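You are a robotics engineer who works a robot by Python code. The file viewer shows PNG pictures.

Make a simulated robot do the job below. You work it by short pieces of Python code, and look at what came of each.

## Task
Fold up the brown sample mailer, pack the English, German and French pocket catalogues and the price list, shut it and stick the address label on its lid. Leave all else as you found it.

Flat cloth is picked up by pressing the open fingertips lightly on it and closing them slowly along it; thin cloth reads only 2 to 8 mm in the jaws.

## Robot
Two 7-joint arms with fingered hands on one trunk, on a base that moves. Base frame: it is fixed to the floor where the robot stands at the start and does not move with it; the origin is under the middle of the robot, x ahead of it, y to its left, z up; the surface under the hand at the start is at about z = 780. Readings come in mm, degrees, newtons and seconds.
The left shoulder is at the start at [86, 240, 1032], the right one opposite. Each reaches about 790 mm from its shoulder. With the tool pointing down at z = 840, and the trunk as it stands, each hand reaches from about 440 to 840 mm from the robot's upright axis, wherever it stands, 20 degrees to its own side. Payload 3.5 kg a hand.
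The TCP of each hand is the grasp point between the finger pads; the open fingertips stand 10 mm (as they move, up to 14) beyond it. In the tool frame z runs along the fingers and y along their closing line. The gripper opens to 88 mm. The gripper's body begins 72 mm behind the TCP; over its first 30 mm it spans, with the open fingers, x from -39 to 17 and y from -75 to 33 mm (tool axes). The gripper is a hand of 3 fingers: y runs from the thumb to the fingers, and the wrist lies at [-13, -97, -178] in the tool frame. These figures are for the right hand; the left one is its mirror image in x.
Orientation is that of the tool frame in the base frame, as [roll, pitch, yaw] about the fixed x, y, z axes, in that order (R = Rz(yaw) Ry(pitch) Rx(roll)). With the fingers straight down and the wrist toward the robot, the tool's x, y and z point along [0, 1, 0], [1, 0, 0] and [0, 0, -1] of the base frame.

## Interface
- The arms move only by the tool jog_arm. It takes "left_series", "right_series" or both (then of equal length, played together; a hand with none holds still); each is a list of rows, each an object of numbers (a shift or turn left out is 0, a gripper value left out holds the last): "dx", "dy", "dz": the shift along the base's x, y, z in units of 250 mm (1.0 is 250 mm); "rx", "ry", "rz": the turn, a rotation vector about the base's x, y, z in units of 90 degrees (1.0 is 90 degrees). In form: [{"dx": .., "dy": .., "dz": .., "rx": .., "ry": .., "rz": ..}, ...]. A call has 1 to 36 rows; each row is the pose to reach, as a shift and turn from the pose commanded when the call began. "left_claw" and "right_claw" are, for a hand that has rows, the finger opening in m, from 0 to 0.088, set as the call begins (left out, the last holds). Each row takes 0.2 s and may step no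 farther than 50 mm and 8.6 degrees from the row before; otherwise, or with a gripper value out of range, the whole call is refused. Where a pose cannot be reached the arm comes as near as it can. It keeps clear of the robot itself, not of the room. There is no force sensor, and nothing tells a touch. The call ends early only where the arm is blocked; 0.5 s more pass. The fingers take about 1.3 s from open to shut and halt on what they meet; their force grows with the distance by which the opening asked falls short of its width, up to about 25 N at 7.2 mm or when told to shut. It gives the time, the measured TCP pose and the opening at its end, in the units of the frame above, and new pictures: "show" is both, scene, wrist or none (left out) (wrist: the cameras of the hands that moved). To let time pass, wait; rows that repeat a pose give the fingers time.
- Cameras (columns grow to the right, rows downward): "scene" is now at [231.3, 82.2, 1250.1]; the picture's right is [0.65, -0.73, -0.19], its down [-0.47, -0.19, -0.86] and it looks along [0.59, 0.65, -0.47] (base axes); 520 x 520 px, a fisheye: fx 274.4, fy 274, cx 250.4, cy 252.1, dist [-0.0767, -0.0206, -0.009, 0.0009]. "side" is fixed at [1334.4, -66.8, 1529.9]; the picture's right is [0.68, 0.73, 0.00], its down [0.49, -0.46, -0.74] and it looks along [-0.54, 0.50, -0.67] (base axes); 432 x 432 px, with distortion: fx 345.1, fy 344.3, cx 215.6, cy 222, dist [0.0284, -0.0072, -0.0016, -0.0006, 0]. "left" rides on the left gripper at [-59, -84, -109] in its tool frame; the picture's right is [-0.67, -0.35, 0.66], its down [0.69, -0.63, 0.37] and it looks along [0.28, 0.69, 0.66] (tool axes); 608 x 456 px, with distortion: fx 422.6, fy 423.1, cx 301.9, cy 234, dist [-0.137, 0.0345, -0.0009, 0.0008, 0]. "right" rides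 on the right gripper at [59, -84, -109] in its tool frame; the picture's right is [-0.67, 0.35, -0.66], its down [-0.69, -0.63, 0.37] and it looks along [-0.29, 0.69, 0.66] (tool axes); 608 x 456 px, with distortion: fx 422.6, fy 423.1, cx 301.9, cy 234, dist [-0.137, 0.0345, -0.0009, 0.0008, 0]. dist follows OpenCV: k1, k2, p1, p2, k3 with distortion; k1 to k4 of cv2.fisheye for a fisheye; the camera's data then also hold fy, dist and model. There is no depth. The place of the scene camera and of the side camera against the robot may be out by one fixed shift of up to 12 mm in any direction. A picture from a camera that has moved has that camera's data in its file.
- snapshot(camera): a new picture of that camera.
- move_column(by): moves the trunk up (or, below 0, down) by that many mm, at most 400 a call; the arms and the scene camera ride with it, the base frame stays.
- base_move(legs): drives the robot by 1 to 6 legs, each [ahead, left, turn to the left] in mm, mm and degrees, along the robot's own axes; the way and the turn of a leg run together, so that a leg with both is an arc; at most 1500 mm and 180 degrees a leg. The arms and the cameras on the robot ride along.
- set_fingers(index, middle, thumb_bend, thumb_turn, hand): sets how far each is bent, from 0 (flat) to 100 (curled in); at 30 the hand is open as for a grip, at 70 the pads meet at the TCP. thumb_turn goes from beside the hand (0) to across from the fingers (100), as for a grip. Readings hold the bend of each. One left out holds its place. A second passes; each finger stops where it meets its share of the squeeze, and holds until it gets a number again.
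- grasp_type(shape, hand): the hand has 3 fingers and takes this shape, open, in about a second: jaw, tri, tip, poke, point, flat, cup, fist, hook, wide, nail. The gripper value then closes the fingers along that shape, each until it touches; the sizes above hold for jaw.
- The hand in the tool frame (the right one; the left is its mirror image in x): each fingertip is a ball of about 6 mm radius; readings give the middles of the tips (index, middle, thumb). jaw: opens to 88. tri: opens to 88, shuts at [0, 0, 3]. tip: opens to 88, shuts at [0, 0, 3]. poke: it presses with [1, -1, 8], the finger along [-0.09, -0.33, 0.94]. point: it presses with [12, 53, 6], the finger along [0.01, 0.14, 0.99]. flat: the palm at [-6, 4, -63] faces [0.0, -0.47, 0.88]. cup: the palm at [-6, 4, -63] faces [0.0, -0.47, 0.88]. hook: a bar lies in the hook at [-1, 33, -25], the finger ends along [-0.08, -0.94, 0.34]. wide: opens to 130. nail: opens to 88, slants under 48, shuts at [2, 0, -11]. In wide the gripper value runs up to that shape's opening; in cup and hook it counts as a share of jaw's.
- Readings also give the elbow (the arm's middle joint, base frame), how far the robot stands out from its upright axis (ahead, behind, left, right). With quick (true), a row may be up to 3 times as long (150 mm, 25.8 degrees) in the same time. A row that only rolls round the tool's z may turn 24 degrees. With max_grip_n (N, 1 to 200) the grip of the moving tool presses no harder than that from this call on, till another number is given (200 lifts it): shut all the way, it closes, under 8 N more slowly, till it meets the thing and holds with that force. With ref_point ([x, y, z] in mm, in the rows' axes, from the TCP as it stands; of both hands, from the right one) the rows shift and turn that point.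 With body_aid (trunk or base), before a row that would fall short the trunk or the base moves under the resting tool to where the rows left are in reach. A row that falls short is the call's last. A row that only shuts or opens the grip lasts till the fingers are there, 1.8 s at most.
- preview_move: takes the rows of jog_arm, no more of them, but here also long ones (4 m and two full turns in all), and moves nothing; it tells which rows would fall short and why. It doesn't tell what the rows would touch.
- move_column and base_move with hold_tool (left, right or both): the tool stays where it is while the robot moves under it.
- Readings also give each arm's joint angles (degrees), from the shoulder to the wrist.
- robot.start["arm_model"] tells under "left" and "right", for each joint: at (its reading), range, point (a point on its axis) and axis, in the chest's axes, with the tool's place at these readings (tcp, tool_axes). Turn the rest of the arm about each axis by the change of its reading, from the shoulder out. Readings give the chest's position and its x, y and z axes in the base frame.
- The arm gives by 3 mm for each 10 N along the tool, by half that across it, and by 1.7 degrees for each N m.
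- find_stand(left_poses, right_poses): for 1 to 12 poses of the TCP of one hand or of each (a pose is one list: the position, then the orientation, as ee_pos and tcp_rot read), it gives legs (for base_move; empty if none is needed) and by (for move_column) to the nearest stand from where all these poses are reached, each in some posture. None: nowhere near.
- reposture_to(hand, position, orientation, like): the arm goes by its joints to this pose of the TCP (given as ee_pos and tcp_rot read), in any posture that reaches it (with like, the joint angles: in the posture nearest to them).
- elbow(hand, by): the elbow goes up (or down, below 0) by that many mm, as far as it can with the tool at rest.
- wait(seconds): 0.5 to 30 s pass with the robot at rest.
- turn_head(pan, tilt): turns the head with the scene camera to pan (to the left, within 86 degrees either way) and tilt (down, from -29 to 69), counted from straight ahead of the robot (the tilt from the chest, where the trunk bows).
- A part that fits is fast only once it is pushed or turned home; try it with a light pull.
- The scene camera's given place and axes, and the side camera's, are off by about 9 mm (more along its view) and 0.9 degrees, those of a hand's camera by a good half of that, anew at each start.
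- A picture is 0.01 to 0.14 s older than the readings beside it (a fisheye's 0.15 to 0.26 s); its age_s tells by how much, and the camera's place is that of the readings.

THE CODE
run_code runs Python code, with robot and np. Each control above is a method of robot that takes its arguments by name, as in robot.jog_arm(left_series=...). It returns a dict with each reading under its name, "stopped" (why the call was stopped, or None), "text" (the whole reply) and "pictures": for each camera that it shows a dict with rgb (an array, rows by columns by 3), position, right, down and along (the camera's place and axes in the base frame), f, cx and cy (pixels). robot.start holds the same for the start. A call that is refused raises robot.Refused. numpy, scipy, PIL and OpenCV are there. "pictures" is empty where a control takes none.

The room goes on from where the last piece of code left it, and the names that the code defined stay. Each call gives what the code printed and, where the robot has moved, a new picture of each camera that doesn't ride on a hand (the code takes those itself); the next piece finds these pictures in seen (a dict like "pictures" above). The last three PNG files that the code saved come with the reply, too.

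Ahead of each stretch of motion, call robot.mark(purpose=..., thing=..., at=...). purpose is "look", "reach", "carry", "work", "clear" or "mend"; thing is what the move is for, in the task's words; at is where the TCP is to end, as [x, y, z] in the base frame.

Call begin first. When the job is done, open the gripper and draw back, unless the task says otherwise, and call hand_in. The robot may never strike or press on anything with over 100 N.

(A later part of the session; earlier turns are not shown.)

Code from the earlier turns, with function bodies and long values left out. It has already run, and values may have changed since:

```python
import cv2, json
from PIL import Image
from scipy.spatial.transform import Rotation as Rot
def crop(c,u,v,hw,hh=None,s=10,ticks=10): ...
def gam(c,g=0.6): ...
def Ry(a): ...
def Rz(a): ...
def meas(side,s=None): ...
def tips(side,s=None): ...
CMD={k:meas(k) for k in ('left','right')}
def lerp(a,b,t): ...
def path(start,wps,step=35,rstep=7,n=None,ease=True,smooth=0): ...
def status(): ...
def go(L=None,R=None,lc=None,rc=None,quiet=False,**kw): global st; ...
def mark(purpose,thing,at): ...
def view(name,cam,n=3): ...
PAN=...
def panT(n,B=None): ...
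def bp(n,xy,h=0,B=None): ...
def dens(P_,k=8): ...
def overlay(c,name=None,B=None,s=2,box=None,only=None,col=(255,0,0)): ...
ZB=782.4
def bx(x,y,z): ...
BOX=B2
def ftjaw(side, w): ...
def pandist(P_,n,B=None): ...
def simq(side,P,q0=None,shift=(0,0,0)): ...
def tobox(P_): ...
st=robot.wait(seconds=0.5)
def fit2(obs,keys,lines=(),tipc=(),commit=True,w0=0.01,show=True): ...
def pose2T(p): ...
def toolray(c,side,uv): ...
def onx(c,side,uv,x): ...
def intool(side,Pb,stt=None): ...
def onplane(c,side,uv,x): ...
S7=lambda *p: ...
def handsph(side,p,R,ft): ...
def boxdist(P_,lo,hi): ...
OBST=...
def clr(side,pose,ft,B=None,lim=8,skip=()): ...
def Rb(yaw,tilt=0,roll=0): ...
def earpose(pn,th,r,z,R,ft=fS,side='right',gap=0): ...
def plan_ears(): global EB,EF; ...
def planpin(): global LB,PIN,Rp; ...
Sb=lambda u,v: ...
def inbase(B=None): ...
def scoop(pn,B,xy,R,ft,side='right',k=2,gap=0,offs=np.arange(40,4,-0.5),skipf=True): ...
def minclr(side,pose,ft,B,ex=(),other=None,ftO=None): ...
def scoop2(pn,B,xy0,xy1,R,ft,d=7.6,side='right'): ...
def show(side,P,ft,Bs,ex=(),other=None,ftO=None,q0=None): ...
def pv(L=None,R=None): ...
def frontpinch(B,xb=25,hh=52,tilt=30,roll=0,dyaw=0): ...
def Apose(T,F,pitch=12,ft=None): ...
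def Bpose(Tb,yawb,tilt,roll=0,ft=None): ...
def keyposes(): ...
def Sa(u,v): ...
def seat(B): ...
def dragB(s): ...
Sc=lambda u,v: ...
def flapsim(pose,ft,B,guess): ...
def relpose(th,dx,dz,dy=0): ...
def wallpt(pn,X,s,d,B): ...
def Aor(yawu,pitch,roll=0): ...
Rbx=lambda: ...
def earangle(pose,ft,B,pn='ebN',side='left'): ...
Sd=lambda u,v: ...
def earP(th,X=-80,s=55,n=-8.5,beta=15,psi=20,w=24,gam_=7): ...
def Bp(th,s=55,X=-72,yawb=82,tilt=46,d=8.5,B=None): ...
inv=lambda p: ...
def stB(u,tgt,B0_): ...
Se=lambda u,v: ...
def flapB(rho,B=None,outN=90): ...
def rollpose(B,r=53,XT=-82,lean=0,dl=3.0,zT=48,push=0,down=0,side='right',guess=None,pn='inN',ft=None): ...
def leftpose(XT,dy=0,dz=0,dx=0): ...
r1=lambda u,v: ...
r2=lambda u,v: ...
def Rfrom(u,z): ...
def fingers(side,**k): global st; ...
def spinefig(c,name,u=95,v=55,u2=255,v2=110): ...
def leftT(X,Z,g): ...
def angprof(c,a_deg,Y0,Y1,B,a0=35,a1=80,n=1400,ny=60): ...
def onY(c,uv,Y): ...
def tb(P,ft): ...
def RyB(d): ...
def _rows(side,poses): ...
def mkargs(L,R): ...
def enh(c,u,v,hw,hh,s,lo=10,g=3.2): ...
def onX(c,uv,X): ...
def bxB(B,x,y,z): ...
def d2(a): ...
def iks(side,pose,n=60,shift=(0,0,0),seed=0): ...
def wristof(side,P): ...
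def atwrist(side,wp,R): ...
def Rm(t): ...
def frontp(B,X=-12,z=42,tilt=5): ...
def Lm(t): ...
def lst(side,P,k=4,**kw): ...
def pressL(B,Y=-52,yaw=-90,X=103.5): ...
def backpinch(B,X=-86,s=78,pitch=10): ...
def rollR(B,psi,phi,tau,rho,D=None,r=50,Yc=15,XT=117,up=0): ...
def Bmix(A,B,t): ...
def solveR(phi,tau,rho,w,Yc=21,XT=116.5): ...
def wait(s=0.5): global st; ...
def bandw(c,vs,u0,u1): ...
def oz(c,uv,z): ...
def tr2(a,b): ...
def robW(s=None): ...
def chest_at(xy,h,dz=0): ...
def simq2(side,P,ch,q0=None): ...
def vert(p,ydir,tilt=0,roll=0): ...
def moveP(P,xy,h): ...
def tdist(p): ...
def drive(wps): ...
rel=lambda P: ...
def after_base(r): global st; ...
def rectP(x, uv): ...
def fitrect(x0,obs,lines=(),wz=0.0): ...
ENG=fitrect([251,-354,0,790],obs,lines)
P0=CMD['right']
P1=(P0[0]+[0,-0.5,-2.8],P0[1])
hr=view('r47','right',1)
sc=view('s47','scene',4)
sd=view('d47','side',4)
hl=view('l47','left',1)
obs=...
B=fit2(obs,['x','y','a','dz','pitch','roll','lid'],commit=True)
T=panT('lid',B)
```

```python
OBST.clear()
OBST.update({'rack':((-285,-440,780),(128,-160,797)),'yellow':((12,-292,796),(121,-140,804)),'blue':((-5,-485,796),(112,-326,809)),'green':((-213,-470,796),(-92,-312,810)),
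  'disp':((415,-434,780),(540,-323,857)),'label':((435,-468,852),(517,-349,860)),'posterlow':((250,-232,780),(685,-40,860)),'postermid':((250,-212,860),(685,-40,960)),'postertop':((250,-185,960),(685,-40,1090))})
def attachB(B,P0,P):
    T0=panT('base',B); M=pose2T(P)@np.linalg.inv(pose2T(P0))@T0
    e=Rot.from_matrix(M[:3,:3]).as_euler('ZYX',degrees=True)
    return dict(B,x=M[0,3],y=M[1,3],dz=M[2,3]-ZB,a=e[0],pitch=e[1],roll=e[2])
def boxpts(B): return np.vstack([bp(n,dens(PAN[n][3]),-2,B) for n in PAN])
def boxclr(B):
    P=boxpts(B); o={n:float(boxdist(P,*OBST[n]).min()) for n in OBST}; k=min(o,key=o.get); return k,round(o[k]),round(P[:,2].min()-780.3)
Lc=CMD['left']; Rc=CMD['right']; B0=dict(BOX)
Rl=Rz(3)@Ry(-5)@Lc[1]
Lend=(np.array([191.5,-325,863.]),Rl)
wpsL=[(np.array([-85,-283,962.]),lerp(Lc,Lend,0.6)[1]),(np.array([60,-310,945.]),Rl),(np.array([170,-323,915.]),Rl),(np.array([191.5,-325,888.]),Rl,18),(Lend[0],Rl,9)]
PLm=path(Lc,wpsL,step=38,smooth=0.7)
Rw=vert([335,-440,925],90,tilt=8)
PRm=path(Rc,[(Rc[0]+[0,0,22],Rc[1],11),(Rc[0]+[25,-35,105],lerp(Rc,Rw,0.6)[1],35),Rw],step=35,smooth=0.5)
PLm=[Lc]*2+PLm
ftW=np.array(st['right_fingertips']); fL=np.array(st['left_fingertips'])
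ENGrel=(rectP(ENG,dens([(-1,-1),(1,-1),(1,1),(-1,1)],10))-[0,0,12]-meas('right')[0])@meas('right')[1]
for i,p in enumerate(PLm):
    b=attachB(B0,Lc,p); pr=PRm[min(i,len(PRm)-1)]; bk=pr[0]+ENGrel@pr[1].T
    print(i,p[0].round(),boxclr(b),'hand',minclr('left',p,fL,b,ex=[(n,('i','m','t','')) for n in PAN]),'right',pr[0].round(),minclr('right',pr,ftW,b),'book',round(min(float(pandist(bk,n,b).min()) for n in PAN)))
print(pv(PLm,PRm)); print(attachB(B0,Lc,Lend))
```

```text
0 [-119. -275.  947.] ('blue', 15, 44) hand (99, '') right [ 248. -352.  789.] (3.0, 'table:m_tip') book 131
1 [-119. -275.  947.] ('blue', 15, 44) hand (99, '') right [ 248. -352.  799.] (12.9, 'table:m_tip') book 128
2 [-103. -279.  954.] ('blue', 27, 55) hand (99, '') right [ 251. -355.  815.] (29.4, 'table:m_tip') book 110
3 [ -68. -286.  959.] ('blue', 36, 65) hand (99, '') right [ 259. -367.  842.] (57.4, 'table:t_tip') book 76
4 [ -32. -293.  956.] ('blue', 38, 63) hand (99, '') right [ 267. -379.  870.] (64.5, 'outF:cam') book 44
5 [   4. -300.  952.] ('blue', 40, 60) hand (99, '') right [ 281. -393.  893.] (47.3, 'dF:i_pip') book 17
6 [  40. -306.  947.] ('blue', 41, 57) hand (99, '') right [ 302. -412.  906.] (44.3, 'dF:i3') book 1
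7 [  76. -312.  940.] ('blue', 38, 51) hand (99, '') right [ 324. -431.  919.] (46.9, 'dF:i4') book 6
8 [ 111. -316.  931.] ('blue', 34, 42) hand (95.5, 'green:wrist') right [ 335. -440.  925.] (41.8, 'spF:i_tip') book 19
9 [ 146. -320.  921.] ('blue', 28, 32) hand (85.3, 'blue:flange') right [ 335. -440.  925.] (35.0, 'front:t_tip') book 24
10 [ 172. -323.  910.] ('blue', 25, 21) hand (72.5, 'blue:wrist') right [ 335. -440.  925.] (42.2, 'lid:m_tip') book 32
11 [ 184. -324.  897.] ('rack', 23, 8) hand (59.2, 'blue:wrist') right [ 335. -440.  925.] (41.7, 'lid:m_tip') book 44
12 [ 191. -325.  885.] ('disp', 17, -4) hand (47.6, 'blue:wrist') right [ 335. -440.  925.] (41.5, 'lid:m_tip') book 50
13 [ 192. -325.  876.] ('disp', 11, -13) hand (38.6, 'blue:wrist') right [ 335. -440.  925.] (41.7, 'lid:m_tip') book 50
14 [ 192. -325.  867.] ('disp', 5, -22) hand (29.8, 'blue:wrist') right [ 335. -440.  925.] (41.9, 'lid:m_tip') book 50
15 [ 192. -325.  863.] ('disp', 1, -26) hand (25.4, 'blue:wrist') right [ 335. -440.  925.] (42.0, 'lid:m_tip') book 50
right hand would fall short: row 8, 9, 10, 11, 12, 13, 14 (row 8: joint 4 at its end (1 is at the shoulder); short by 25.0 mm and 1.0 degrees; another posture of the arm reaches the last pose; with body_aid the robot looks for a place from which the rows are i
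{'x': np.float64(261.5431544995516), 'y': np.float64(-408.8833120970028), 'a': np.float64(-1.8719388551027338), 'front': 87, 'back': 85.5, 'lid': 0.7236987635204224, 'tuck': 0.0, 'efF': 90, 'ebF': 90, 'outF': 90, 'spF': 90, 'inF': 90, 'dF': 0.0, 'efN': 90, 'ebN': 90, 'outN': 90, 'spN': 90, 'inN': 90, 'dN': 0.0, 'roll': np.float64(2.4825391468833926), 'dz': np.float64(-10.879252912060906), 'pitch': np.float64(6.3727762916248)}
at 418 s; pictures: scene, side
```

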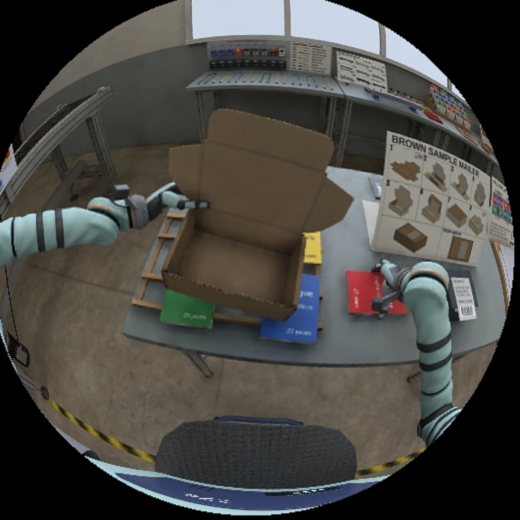

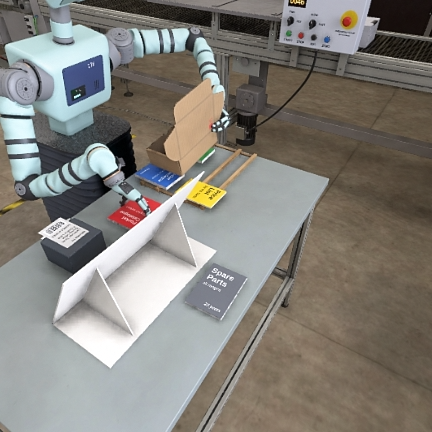

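```python
Lend=(np.array([190,-314,863.]),Rl)
wpsL=[(np.array([-85,-280,958.]),lerp(Lc,Lend,0.7)[1]),(np.array([50,-300,935.]),Rl),(np.array([165,-312,910.]),Rl),(np.array([190,-314,889.]),Rl,18),(Lend[0],Rl,9)]
PLm=[Lc]*4+path(Lc,wpsL,step=38,smooth=0.7)
Rw=vert([385,-408,918],95)
PRm=path(Rc,[(Rc[0]+[0,0,22],Rc[1],11),(Rc[0]+[30,-25,100],lerp(Rc,Rw,0.5)[1],35),Rw],step=35,smooth=0.5)
for i,p in enumerate(PLm):
    b=attachB(B0,Lc,p); pr=PRm[min(i,len(PRm)-1)]; bk=pr[0]+ENGrel@pr[1].T
    print(i,p[0].round(),boxclr(b),'right',pr[0].round(),minclr('right',pr,ftW,b),'book',round(min(float(pandist(bk,n,b).min()) for n in PAN)),round(min(float(boxdist(bk,*OBST[n]).min()) for n in OBST)))
print(pv(PLm,PRm))
```

```text
0 [-119. -275.  947.] ('blue', 15, 44) right [ 248. -352.  789.] (3.4, 'table:m_tip') book 131 44
1 [-119. -275.  947.] ('blue', 15, 44) right [ 248. -352.  800.] (14.1, 'table:m_tip') book 128 44
2 [-119. -275.  947.] ('blue', 15, 44) right [ 253. -356.  820.] (34.1, 'table:m_tip') book 128 53
3 [-119. -275.  947.] ('blue', 15, 44) right [ 265. -366.  851.] (64.5, 'table:m_tip') book 119 76
4 [-102. -278.  953.] ('blue', 26, 54) right [ 279. -376.  879.] (83.4, 'posterlow:m_tip') book 106 63
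5 [ -67. -283.  954.] ('blue', 33, 62) right [ 306. -385.  893.] (96.2, 'posterlow:m_tip') book 100 45
6 [ -32. -288.  949.] ('blue', 32, 57) right [ 338. -394.  903.] (79.8, 'disp:m_tip') book 91 40
7 [   4. -293.  943.] ('blue', 32, 52) right [ 369. -403.  913.] (64.1, 'disp:m_tip') book 83 47
8 [  39. -298.  937.] ('blue', 31, 47) right [ 385. -408.  918.] (60.8, 'disp:m_tip') book 67 52
9 [  74. -303.  930.] ('blue', 27, 41) right [ 385. -408.  918.] (60.8, 'disp:m_tip') book 47 52
10 [ 110. -306.  922.] ('blue', 25, 33) right [ 385. -408.  918.] (34.3, 'dF:i4') book 25 52
11 [ 144. -310.  914.] ('blue', 21, 25) right [ 385. -408.  918.] (19.7, 'dF:m4') book 30 52
12 [ 169. -312.  905.] ('blue', 20, 16) right [ 385. -408.  918.] (17.6, 'dF:m4') book 27 52
13 [ 183. -313.  894.] ('rack', 21, 5) right [ 385. -408.  918.] (17.1, 'dF:m4') book 24 52
14 [ 190. -314.  885.] ('disp', 18, -4) right [ 385. -408.  918.] (17.0, 'dF:m4') book 23 52
15 [ 190. -314.  876.] ('disp', 11, -13) right [ 385. -408.  918.] (17.2, 'dF:m4') book 23 52
16 [ 190. -314.  867.] ('disp', 6, -22) right [ 385. -408.  918.] (17.4, 'dF:m4') book 23 52
17 [ 190. -314.  863.] ('disp', 3, -26) right [ 385. -408.  918.] (17.5, 'dF:m4') book 23 52
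every row is in reach
at 418 s; pictures: scene, side
```

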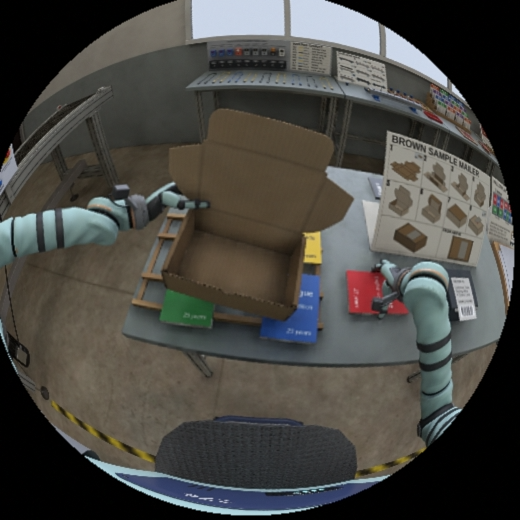

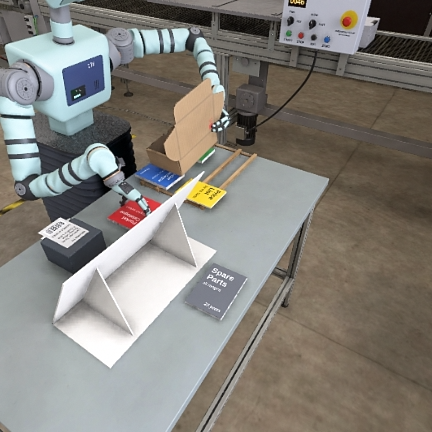

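```python
mark('carry','English pocket catalogue',Rw[0])
go(None,PRm[:4])
hr=view('r48','right',1); Image.fromarray(crop(hr,304,228,304,228,1.5,50)).save('h.png')
```

```text
>> right joints allow a turn about the tool's z of: [80.0, -300.0]
left tcp [-117.6 -276.1  948.4] off [ 1.6 -0.7  1.1] ang 0.3 w 0.1 q [ 78.  74. -90. 103.  55.  18. 106.] elbow [-455. -567. 1124.]
    tips [[-113.3, -274.7, 953.8], [-116.5, -276.2, 939.0], [-115.2, -283.7, 950.1]] tool [[-6.3, 0.8, 3.0], [8.9, 0.9, 3.0], [-1.3, -7.8, 2.1]] [71.0, 71.0, 67.0, 100.0]
right tcp [ 267.3 -364.5  848.4] off [ 2.2  1.3 -2.1] ang 0.3 w 98.7 q [  21.   24.    0.  129.   61. -125.   63.] elbow [ 369. -665.  844.]
    tips [[261.9, -310.4, 848.4], [275.9, -310.5, 847.1], [267.7, -423.3, 851.2]] tool [[4.9, 54.1, 0.1], [-9.1, 53.9, 1.4], [0.1, -58.8, -2.9]] [28.0, 28.0, 0.0, 98.0]
at 419 s; pictures: scene, side, h.png
```

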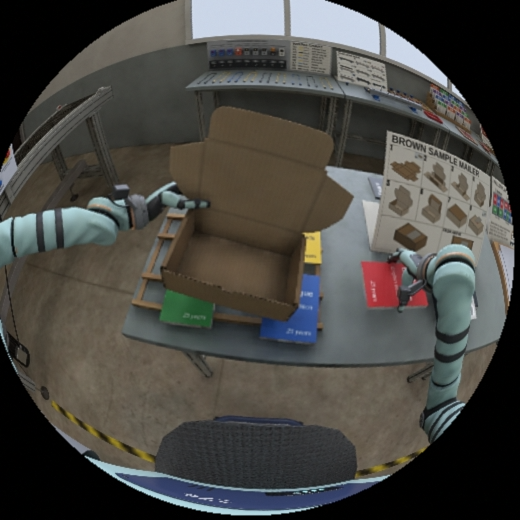

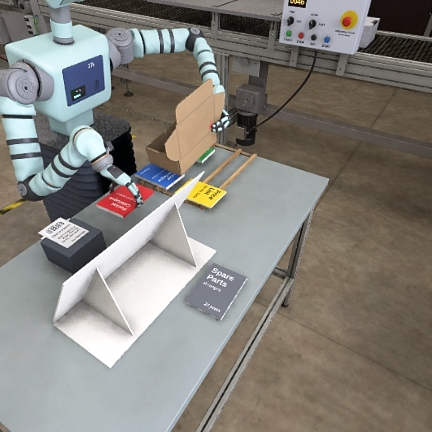

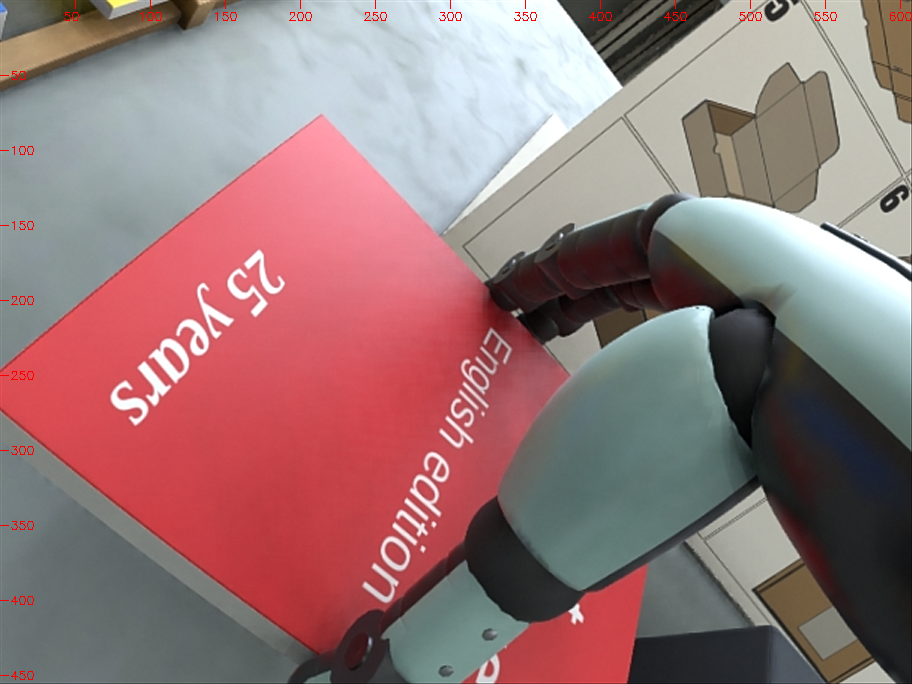

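```python
mark('carry','the folded mailer',Lend[0])
go(PLm[4:],PRm[4:])
BOX.update(x=270,y=-393,a=-1,dz=0,pitch=0,roll=0,lid=0,back=86)
hr=view('r49','right',1); sc=view('s49','scene',2); hl=view('l49','left',1)
overlay(gam(sc,0.7),'Sa.png',None,5,(290,140,490,360)); overlay(gam(hr,0.8),'h.png',None,2); overlay(gam(hl,0.7),'Sb.png',None,2);
```

```text
>> left joints allow a turn about the tool's z of: [90.0, -100.0]
  >> right joints allow a turn about the tool's z of: [40.0, -110.0]
left tcp [ 192.4 -314.8  863.8] off [ 2.4 -0.8  0.8] ang 0.2 w 0.1 q [ 39.   4. -42.  85.  24. -24. 101.] elbow [-199. -603.  854.]
    tips [[196.6, -313.3, 867.7], [196.1, -314.3, 853.3], [194.9, -322.3, 865.7]] tool [[-4.5, 0.9, 3.8], [9.9, 1.5, 5.0], [-1.3, -7.8, 2.1]] [70.0, 71.0, 67.0, 100.0]
right tcp [ 388.5 -406.3  915.3] off [ 3.5  1.7 -2.7] ang 0.1 w 99.0 q [  16.   37.   26.  132.   95. -134.   58.] elbow [ 446. -695.  879.]
    tips [[377.3, -352.9, 914.5], [392.8, -351.8, 913.8], [393.5, -464.9, 918.3]] tool [[6.5, 54.2, 0.7], [-9.1, 53.9, 1.4], [0.1, -58.8, -2.9]] [28.0, 28.0, 1.0, 98.0]
at 423 s; pictures: scene, side, Sa.png, h.png, Sb.png
```

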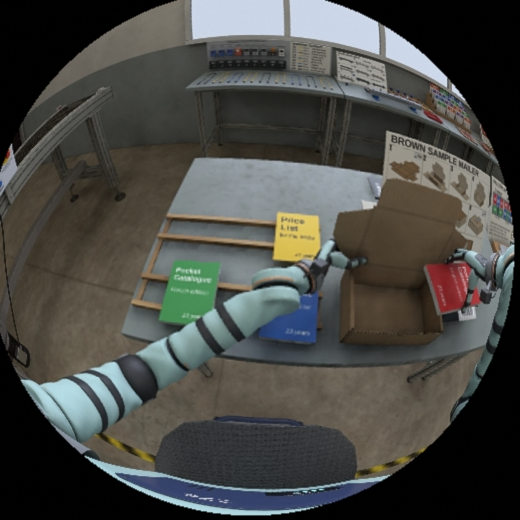

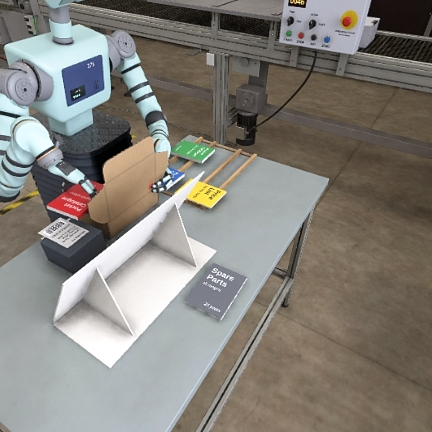

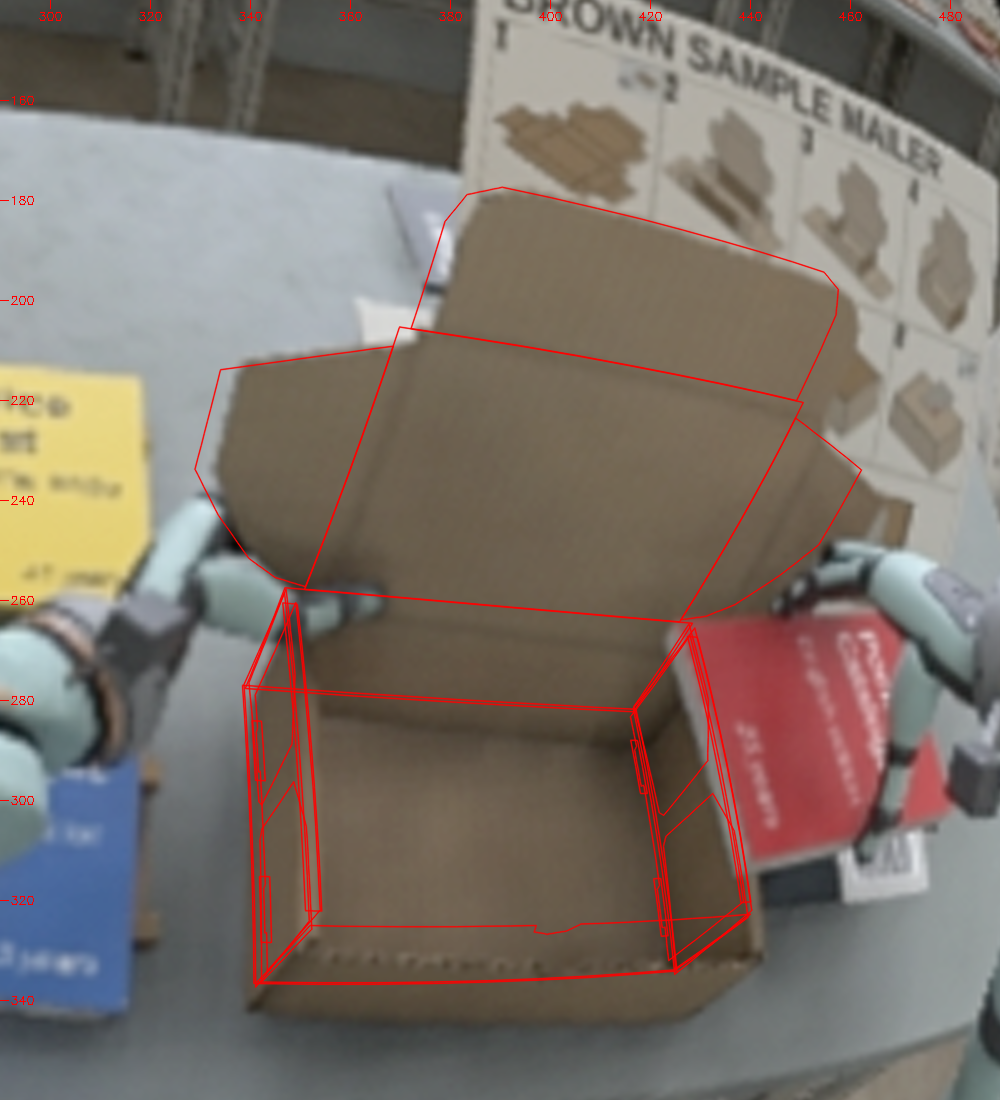

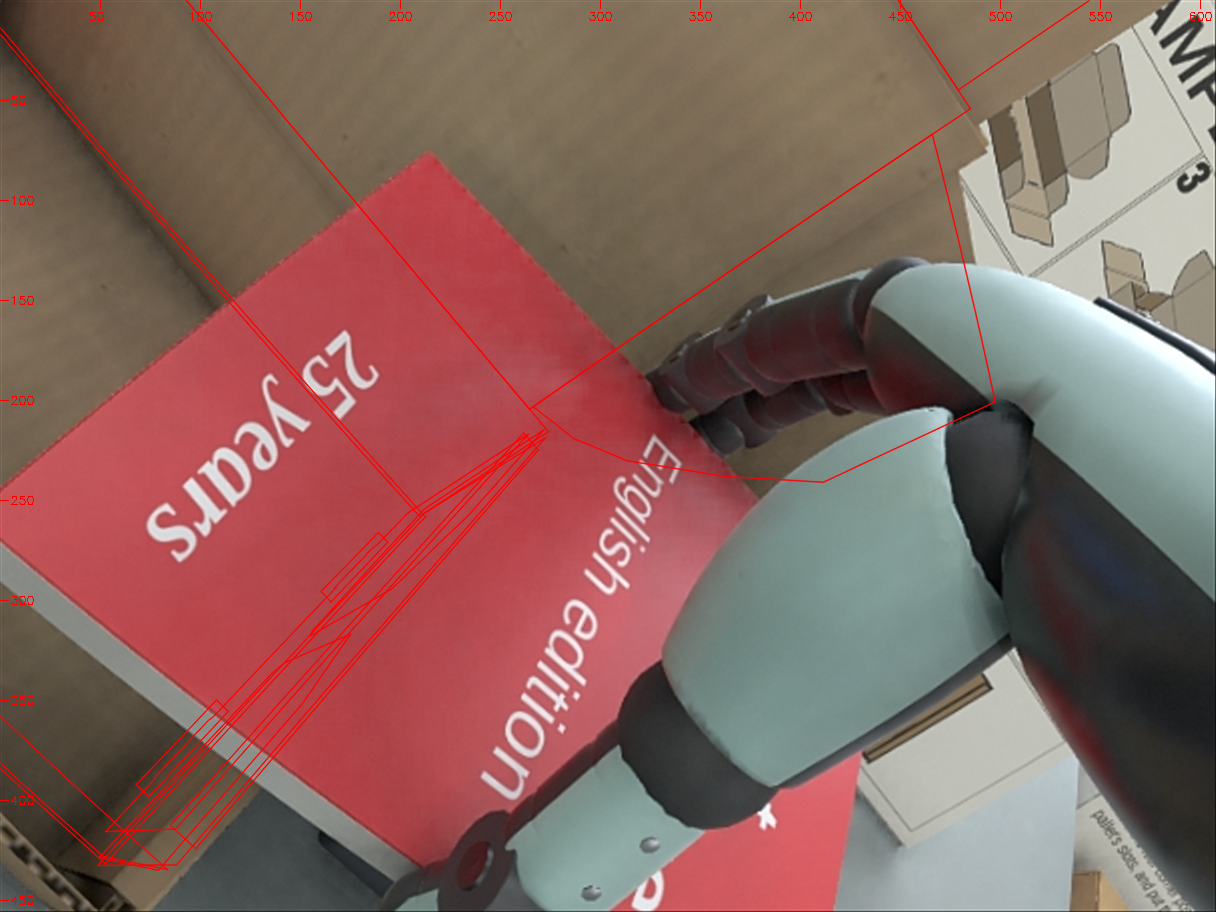

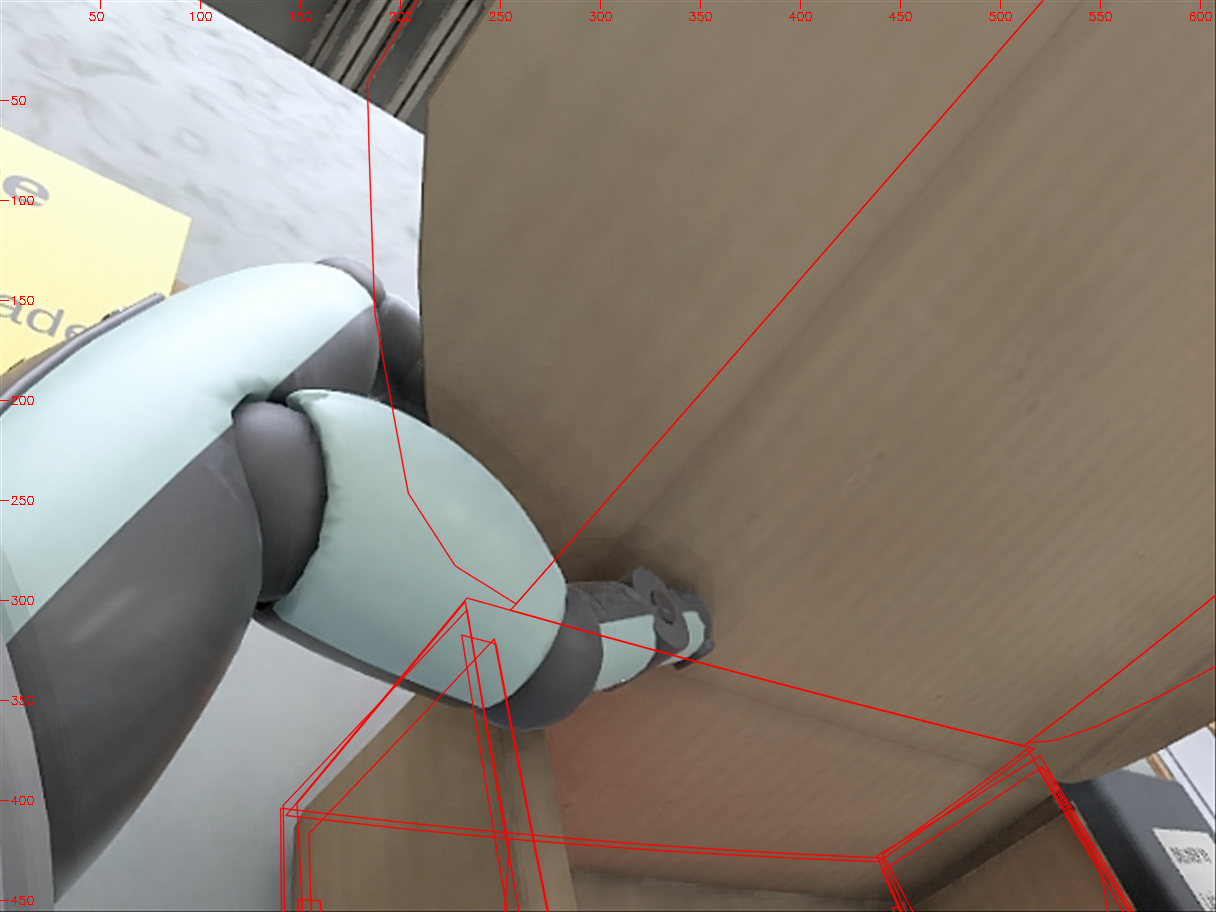

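```python
obs=[(hr,('lid',(99.5,280.8),0),(493,73)),(hr,('dF',(99.5,272),0),(480,87)),(hr,('outF',(179.7,-72.5),-2),(73,456)),
     (hl,('back',(108.2,141.3),0),(527,390)),(hl,('base',(108.2,70),0),(441,452)),(hl,('dN',(-160,203),0),(214,52)),
     (sc,('front',(108.2,-140.5),-1),(441,331.5-2.5)),(sc,('front',(-108.2,-140.5),-1),(351,331.5-2.5)),(sc,('base',(-111,-73),-3),(339.5,342-2.5))]
lines=[(hr,('base',(-100,70),(100,70),0),(2,30)),(hr,('base',(-100,70),(100,70),0),(104,152)),(hr,('lid',(-100,141.3),(100,141.3),0),(85,3)),(hr,('front',(20,-140.5),(108,-140.5),-1),(5,415)),(hr,('front',(20,-140.5),(108,-140.5),-1),(48,454)),
       (hl,('lid',(-100,141.3),(100,141.3),0),(380,350)),(hl,('base',(-100,70),(100,70),0),(295,435)),(hl,('lid',(-99.5,143),(-99.5,280),0),(400,178))]
B=fit2(obs,['x','y','a','front','back','lid','dz','pitch','roll'],lines,commit=False)
B=fit2(obs,['x','y','a','front','back','lid','dz'],lines,commit=False)
overlay(gam(hr,0.8),'h.png',B,2);
```

```text
{'x': 271.6, 'y': -400.9, 'a': -2.6, 'front': 85.5, 'back': 87.2, 'lid': -1.6, 'dz': 1.7, 'pitch': 0.7, 'roll': -0.9} resid [[-2.4, 1.2], [-9.3, -0.3], [1.7, 4.0], [1.5, 0.9], [8.0, -6.3], [0.2, -1.7], [0.1, -1.1], [2.0, -1.5], [0.7, -0.2]] [2.1, -0.7, 0.9, 0.2, -0.6, 0.0, 0.7, 0.5]
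{'x': 273.0, 'y': -399.8, 'a': -3.0, 'front': 86.0, 'back': 86.6, 'lid': -1.2, 'dz': 0.7} resid [[0.0, -1.0], [-7.0, -2.2], [-0.3, 5.7], [4.0, -0.2], [10.7, -7.7], [-2.9, 4.0], [-0.1, -1.0], [1.4, -1.5], [0.6, -0.5]] [3.6, 0.9, 1.8, 0.4, -0.8, 1.3, 3.0, 1.3]
at 423 s; pictures: h.png
```

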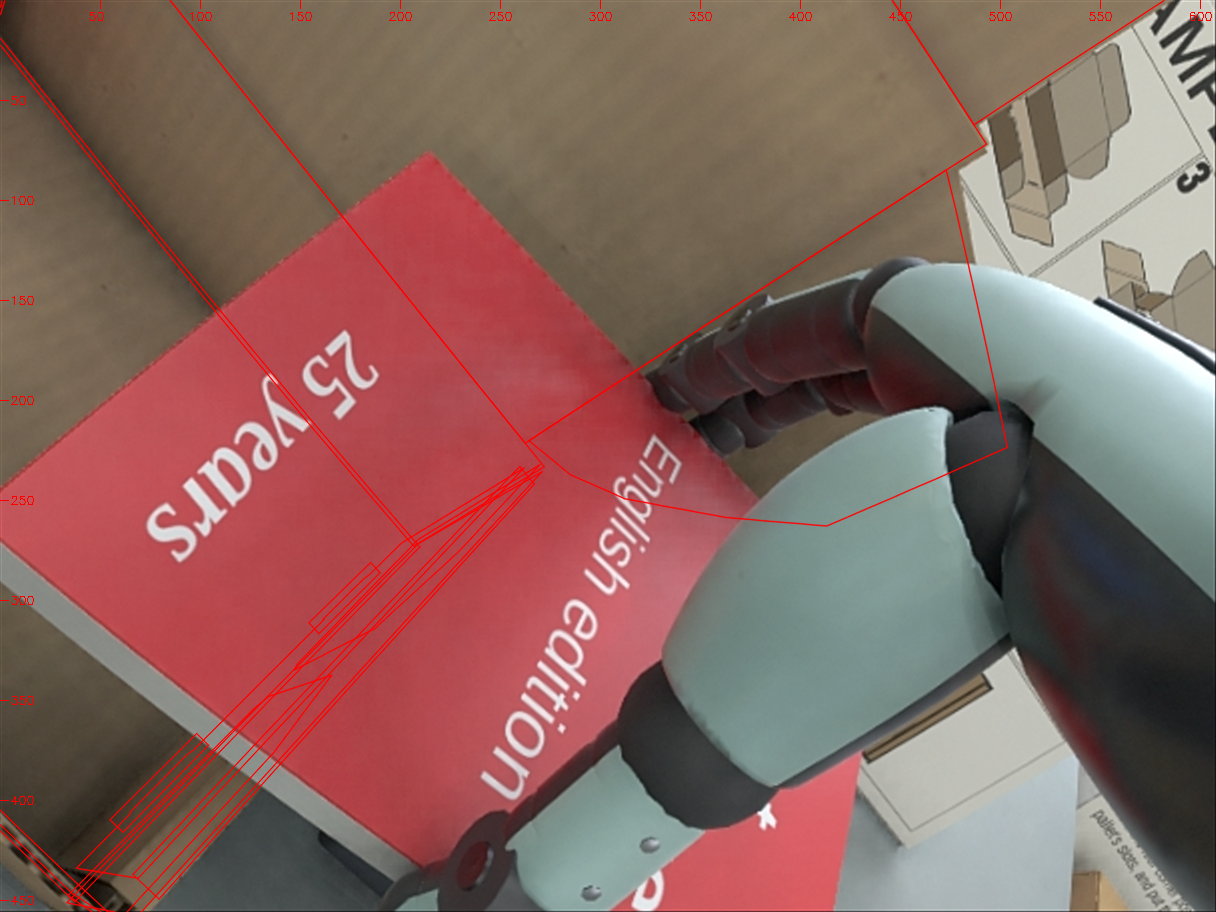

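```python
BOX.update(x=272.5,y=-400.5,a=-2.8,front=86,back=86.8,lid=-1.3,dz=0)
offR=np.array([3.0,1.5,-2.3])
def placeP(zt,X=2,Y=2.2): return vert(np.r_[bx(X,Y,0)[:2],zt]-offR,90+BOX['a'])
Pd=placeP(789.3)
PR=path(CMD['right'],[(placeP(884,X=22)[0],Pd[1],35),(placeP(858)[0],Pd[1],28),(placeP(802)[0],Pd[1],24),(Pd[0],Pd[1],8)],smooth=0.5)
fL=np.array(st['left_fingertips']); ftW=np.array(st['right_fingertips'])
for p in PR:
    pp=(p[0]+offR,p[1]); bk=pp[0]+ENGrel@pp[1].T
    print(p[0].round(),minclr('right',pp,ftW,BOX,ex=[('base',('',)),('table',('',))],other=meas('left'),ftO=fL),'book',round(min(float(pandist(bk,n,BOX).min()) for n in PAN if n!='base')))
t=pv(None,PR); print(t)
if 'every row' in t:
    mark('carry','English pocket catalogue',Pd[0]); go(None,PR)
    print(tobox(tips('right')).round(1))
    hr=view('r50','right',1); overlay(gam(hr,0.8),'h.png',None,2)
```

```text
[ 369. -407.  912.] (17.7, 'dF:m4') book 21
[ 336. -404.  901.] (16.3, 'lid:m4') book 21
[ 304. -402.  890.] (15.0, 'lid:m_tip') book 23
[ 281. -400.  872.] (13.1, 'lid:i_tip') book 21
[ 272. -400.  849.] (11.5, 'back:i_tip') book 20
[ 272. -400.  826.] (10.2, 'back:i_tip') book 18
[ 272. -400.  805.] (8.9, 'front:t_tip') book 17
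[ 272. -400.  796.] (8.2, 'front:t_tip') book 17
[ 272. -400.  792.] (7.9, 'front:t_tip') book 17
every row is in reach
  >> right joints allow a turn about the tool's z of: [60.0, -300.0]
left tcp [ 191.8 -314.8  863.5] off [ 1.8 -0.8  0.5] ang 0.2 w 0.1 q [ 40.   4. -42.  85.  24. -24. 101.] elbow [-201. -603.  856.]
    tips [[196.1, -313.3, 867.4], [195.6, -314.3, 853.0], [194.7, -322.6, 864.7]] tool [[-4.5, 0.9, 3.8], [9.9, 1.5, 5.0], [-0.6, -8.0, 2.5]] [70.0, 71.0, 68.0, 100.0]
right tcp [ 273.6 -397.8  792.2] off [2.  2.1 0.6] ang 0.5 w 98.8 q [   9.   27.   -5.  131.   48. -108.   61.] elbow [ 391. -729.  840.]
    tips [[269.3, -343.3, 791.7], [284.9, -344.3, 791.0], [269.7, -456.3, 795.0]] tool [[6.5, 54.2, 0.7], [-9.1, 53.9, 1.4], [1.4, -58.6, -3.0]] [28.0, 28.0, 1.0, 98.0]
[[ -6.   56.9   9.3]
 [  9.6  56.8   8.6]
 [ -0.1 -55.8  12.6]]
at 425 s; pictures: scene, side, h.png
```

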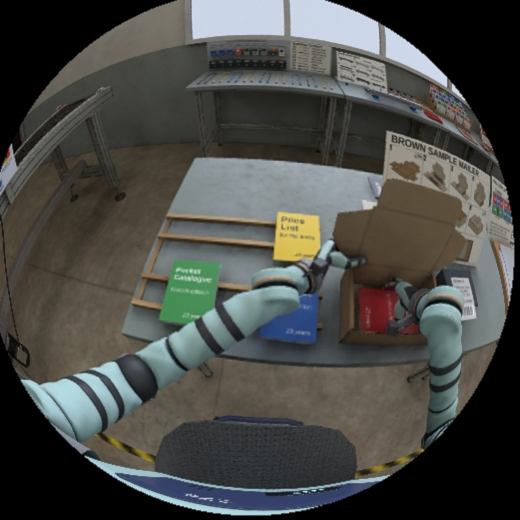

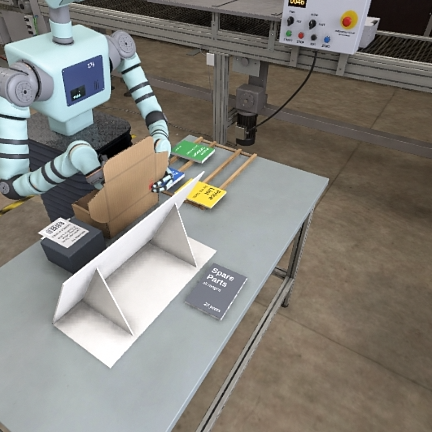

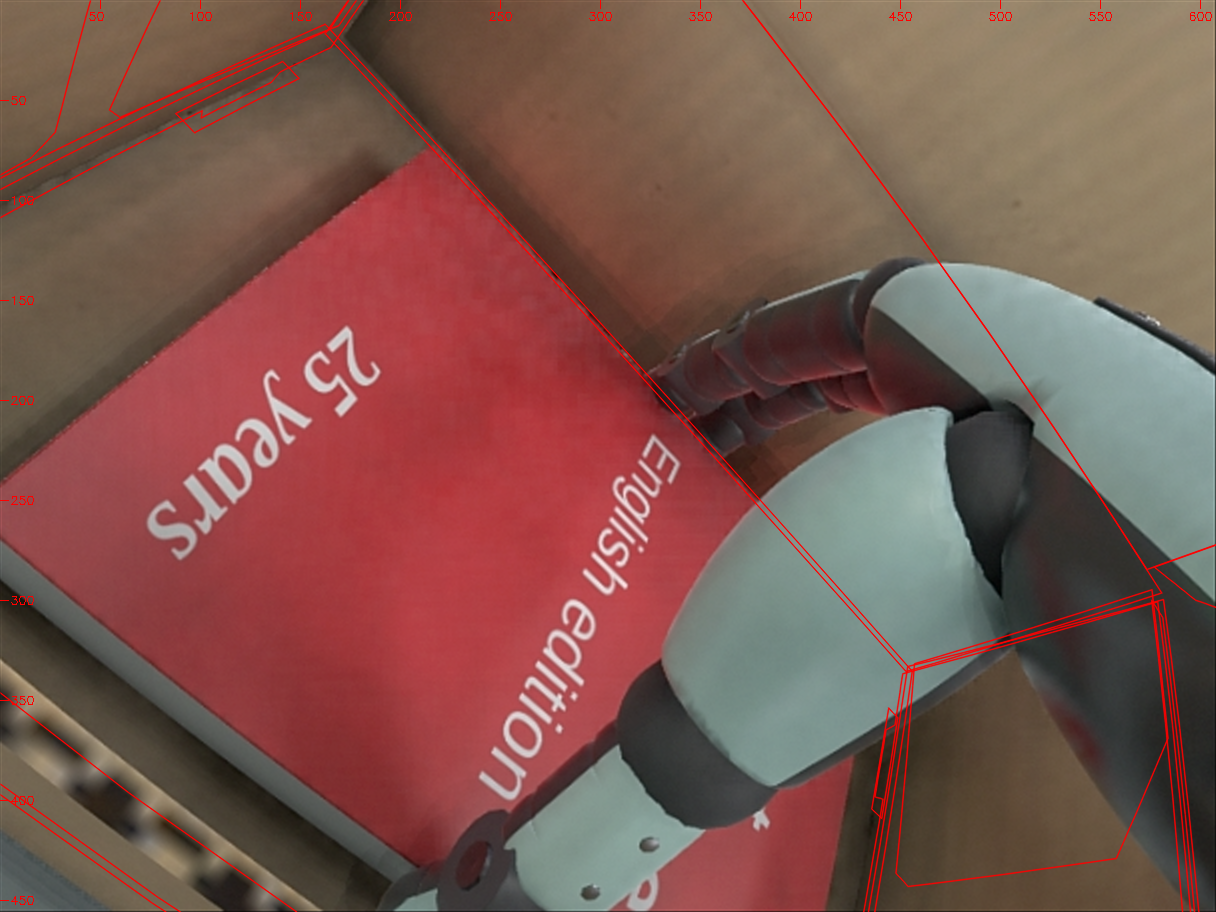

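```python
def Fori(side,yaw,pitch,a=0):
    """hand pointing inward and back by yaw, pitched down; closing line level, fingers at the back/outside"""
    s=1 if side=='left' else -1
    z=np.array([s*np.cos(np.radians(yaw)),np.sin(np.radians(yaw)),0]); y=np.array([-s*np.sin(np.radians(yaw)),np.cos(np.radians(yaw)),0])
    z=z*np.cos(np.radians(pitch))+[0,0,-np.sin(np.radians(pitch))]; return Rz(a)@np.c_[np.cross(y,z),y,z]
Lc=CMD['left']; Rc=CMD['right']
park=(np.array([-370,-335,965.]),Fori('left',50,20))
PL=[Lc]+path(Lc,[(Lc[0]+[-45,0,-1],Lc[1],22),(Lc[0]+[-110,-3,12],Lc[1],40),(np.array([-100,-330,935.]),lerp(Lc,park,0.4)[1],48),(park[0],park[1],48)],smooth=0.6)
offR=np.array([2.5,1.5,-0.8])
GER=np.array([51,-395,87,809.])
def overP(bk,z): return vert(np.r_[bk[:2],z]-offR,bk[2]+90)
Pg=overP(GER,812)
up=(Rc[0]+[0,0,88],Rc[1])
PR=[Rc]+path(Rc,[(Rc[0]+[0,0,20],Rc[1],14),(up[0],up[1],34),(np.array([165,-405,888.]),lerp(up,Pg,0.5)[1]),(overP(GER,865)[0],lerp(up,Pg,0.95)[1]),(Pg[0],Pg[1],24)],step=35,rstep=8,smooth=0.6)
ft110=np.array([[5.5,61,-4],[-9,61,-3],[0,-62,-5.5]])
for i,p in enumerate(PR):
    pl=PL[min(i,len(PL)-1)]
    print(i,p[0].round(),minclr('right',p,ft110,BOX,ex=[('base',('',)),('table',('',))],other=pl,ftO=ftjaw('left',36)),pl[0].round(),minclr('left',pl,ftjaw('left',36),BOX))
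print(pv(PL,PR)); print(simq('left',PL)[-1][0].round(),simq('right',PR)[-1][0].round())
```

```text
0 [ 272. -400.  792.] (3.4, 'front:t_tip') [ 190. -314.  863.] (7.8, 'dN:t1')
1 [ 272. -400.  798.] (3.8, 'back:m_tip') [ 180. -314.  863.] (7.6, 'spN:t3')
2 [ 272. -400.  815.] (4.8, 'back:m_tip') [ 159. -314.  862.] (6.3, 'spN:t_tip')
3 [ 272. -400.  845.] (6.4, 'back:m_tip') [ 131. -315.  865.] (16.8, 'dN:t_tip')
4 [ 269. -400.  873.] (8.8, 'lid:m_tip') [  94. -316.  872.] (34.7, 'green:wrist')
5 [ 255. -401.  881.] (10.2, 'lid:m_tip') [  54. -319.  884.] (47.8, 'green:wrist')
6 [ 237. -402.  882.] (12.4, 'lid:m_tip') [  10. -322.  898.] (66.3, 'green:flange')
7 [ 218. -402.  884.] (15.7, 'lid:m_tip') [ -33. -325.  913.] (83.1, 'green:m_pip')
8 [ 200. -403.  885.] (19.7, 'lid:m4') [ -76. -328.  927.] (96.2, 'green:m_pip')
9 [ 182. -404.  887.] (24.7, 'dN:m4') [-120. -330.  937.] (99, '')
10 [ 163. -405.  887.] (30.0, 'dN:m4') [-166. -331.  942.] (99, '')
11 [ 141. -403.  883.] (36.1, 'spN:t_tip') [-211. -332.  947.] (99, '')
12 [ 119. -402.  879.] (26.2, 'spN:t_tip') [-256. -333.  952.] (99, '')
13 [  97. -400.  875.] (22.7, 'spN:t_tip') [-302. -334.  957.] (99, '')
14 [  75. -398.  871.] (29.9, 'outN:t_tip') [-347. -335.  962.] (99, '')
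15 [  55. -397.  865.] (42.5, 'outN:t_tip') [-370. -335.  965.] (99, '')
16 [  48. -396.  847.] (35.8, 'blue:m_tip') [-370. -335.  965.] (99, '')
17 [  48. -396.  824.] (13.5, 'blue:m_tip') [-370. -335.  965.] (99, '')
18 [  48. -396.  813.] (2.8, 'blue:t_tip') [-370. -335.  965.] (99, '')
every row is in reach
[ -6.  59.  14. 124.  40. -40. 122.] [  34.    6.  -14.  106.   90. -127.    1.]
at 425 s; pictures: scene, side
```

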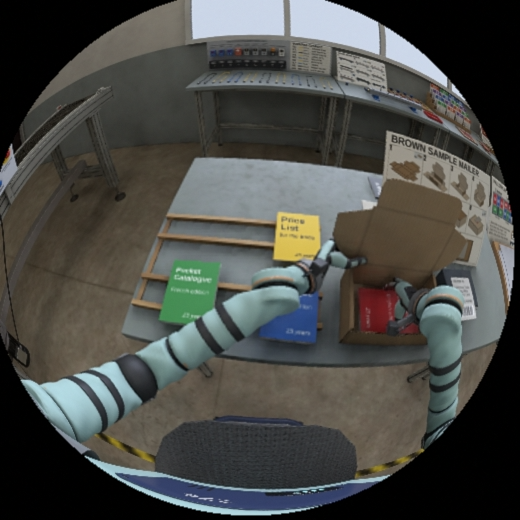

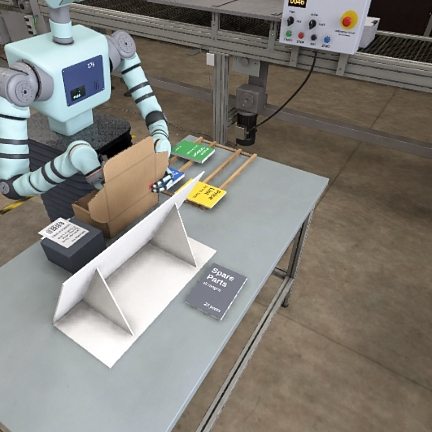

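```python
print(len(PL),len(PR))
for a,b in zip(PL,PR): print(a[0].round(), b[0].round(), np.degrees(np.arctan2(b[1][1,1],b[1][0,1])).round(1), b[1][:,2].round(2))
c=view('sc_a','scene'); Image.fromarray(cv2.resize(np.asarray(c['rgb']),None,fx=2,fy=2,interpolation=cv2.INTER_CUBIC)).save('Sa.png')
c=view('sd_a','side'); Image.fromarray(cv2.resize(np.asarray(c['rgb']),None,fx=2,fy=2,interpolation=cv2.INTER_CUBIC)).save('Sb.png')
c=view('r_a','right'); Image.fromarray(np.asarray(c['rgb'])).save('h.png')
status()
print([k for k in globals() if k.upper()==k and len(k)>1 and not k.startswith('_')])
```

```text
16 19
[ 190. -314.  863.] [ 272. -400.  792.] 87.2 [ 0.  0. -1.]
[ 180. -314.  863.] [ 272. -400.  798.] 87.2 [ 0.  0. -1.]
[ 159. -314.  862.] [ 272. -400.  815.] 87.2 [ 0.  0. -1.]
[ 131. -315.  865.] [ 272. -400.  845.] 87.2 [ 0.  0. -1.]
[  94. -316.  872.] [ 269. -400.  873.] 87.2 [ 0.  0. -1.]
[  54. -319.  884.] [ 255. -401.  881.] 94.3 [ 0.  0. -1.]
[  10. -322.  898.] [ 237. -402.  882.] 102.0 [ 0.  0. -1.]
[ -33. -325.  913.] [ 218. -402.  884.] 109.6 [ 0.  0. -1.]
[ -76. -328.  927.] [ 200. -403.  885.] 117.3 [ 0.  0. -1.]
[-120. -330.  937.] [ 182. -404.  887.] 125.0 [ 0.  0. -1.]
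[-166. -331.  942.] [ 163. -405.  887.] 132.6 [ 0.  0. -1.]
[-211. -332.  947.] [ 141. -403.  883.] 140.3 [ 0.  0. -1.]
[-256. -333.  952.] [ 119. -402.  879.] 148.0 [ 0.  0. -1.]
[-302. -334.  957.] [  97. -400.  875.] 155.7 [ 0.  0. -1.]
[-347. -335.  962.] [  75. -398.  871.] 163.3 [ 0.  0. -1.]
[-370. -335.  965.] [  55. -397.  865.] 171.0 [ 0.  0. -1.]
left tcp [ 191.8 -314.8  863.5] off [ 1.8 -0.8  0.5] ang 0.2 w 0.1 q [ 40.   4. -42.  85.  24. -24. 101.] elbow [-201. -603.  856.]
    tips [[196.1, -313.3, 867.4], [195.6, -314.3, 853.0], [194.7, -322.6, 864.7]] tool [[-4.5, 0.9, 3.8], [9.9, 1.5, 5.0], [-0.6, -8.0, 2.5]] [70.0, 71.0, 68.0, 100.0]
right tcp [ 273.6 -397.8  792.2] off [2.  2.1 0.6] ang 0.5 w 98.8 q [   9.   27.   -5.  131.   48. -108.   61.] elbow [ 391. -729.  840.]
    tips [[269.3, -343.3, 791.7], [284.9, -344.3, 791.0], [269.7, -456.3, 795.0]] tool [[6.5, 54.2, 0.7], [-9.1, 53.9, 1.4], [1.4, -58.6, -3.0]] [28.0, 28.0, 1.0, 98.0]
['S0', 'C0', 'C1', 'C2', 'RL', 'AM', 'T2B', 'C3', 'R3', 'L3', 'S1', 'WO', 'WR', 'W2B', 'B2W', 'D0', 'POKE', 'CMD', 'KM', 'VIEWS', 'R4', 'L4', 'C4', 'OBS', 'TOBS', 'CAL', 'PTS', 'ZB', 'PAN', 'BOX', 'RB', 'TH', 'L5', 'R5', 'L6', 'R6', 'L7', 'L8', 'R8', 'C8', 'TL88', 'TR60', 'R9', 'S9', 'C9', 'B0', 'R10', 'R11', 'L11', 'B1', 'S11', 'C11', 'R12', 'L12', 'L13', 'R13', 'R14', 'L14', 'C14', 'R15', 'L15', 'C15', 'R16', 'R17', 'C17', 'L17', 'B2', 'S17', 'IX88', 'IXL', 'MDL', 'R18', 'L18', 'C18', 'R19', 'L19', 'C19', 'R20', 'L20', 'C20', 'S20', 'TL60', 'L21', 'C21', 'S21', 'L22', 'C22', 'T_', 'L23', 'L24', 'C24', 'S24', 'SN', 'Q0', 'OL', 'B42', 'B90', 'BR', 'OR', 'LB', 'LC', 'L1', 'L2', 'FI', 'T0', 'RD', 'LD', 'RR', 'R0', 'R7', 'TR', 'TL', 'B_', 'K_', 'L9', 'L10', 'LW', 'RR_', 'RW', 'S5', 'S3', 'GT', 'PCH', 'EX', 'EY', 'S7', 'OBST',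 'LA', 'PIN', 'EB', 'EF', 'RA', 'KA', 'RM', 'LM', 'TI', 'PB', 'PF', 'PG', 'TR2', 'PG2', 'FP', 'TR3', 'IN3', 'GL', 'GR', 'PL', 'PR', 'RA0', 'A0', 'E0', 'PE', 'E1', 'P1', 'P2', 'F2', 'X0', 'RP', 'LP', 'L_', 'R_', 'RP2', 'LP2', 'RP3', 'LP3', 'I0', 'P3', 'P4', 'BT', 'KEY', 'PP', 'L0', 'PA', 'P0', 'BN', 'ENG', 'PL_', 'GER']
at 425 s; pictures: Sa.png, Sb.png, h.png
```

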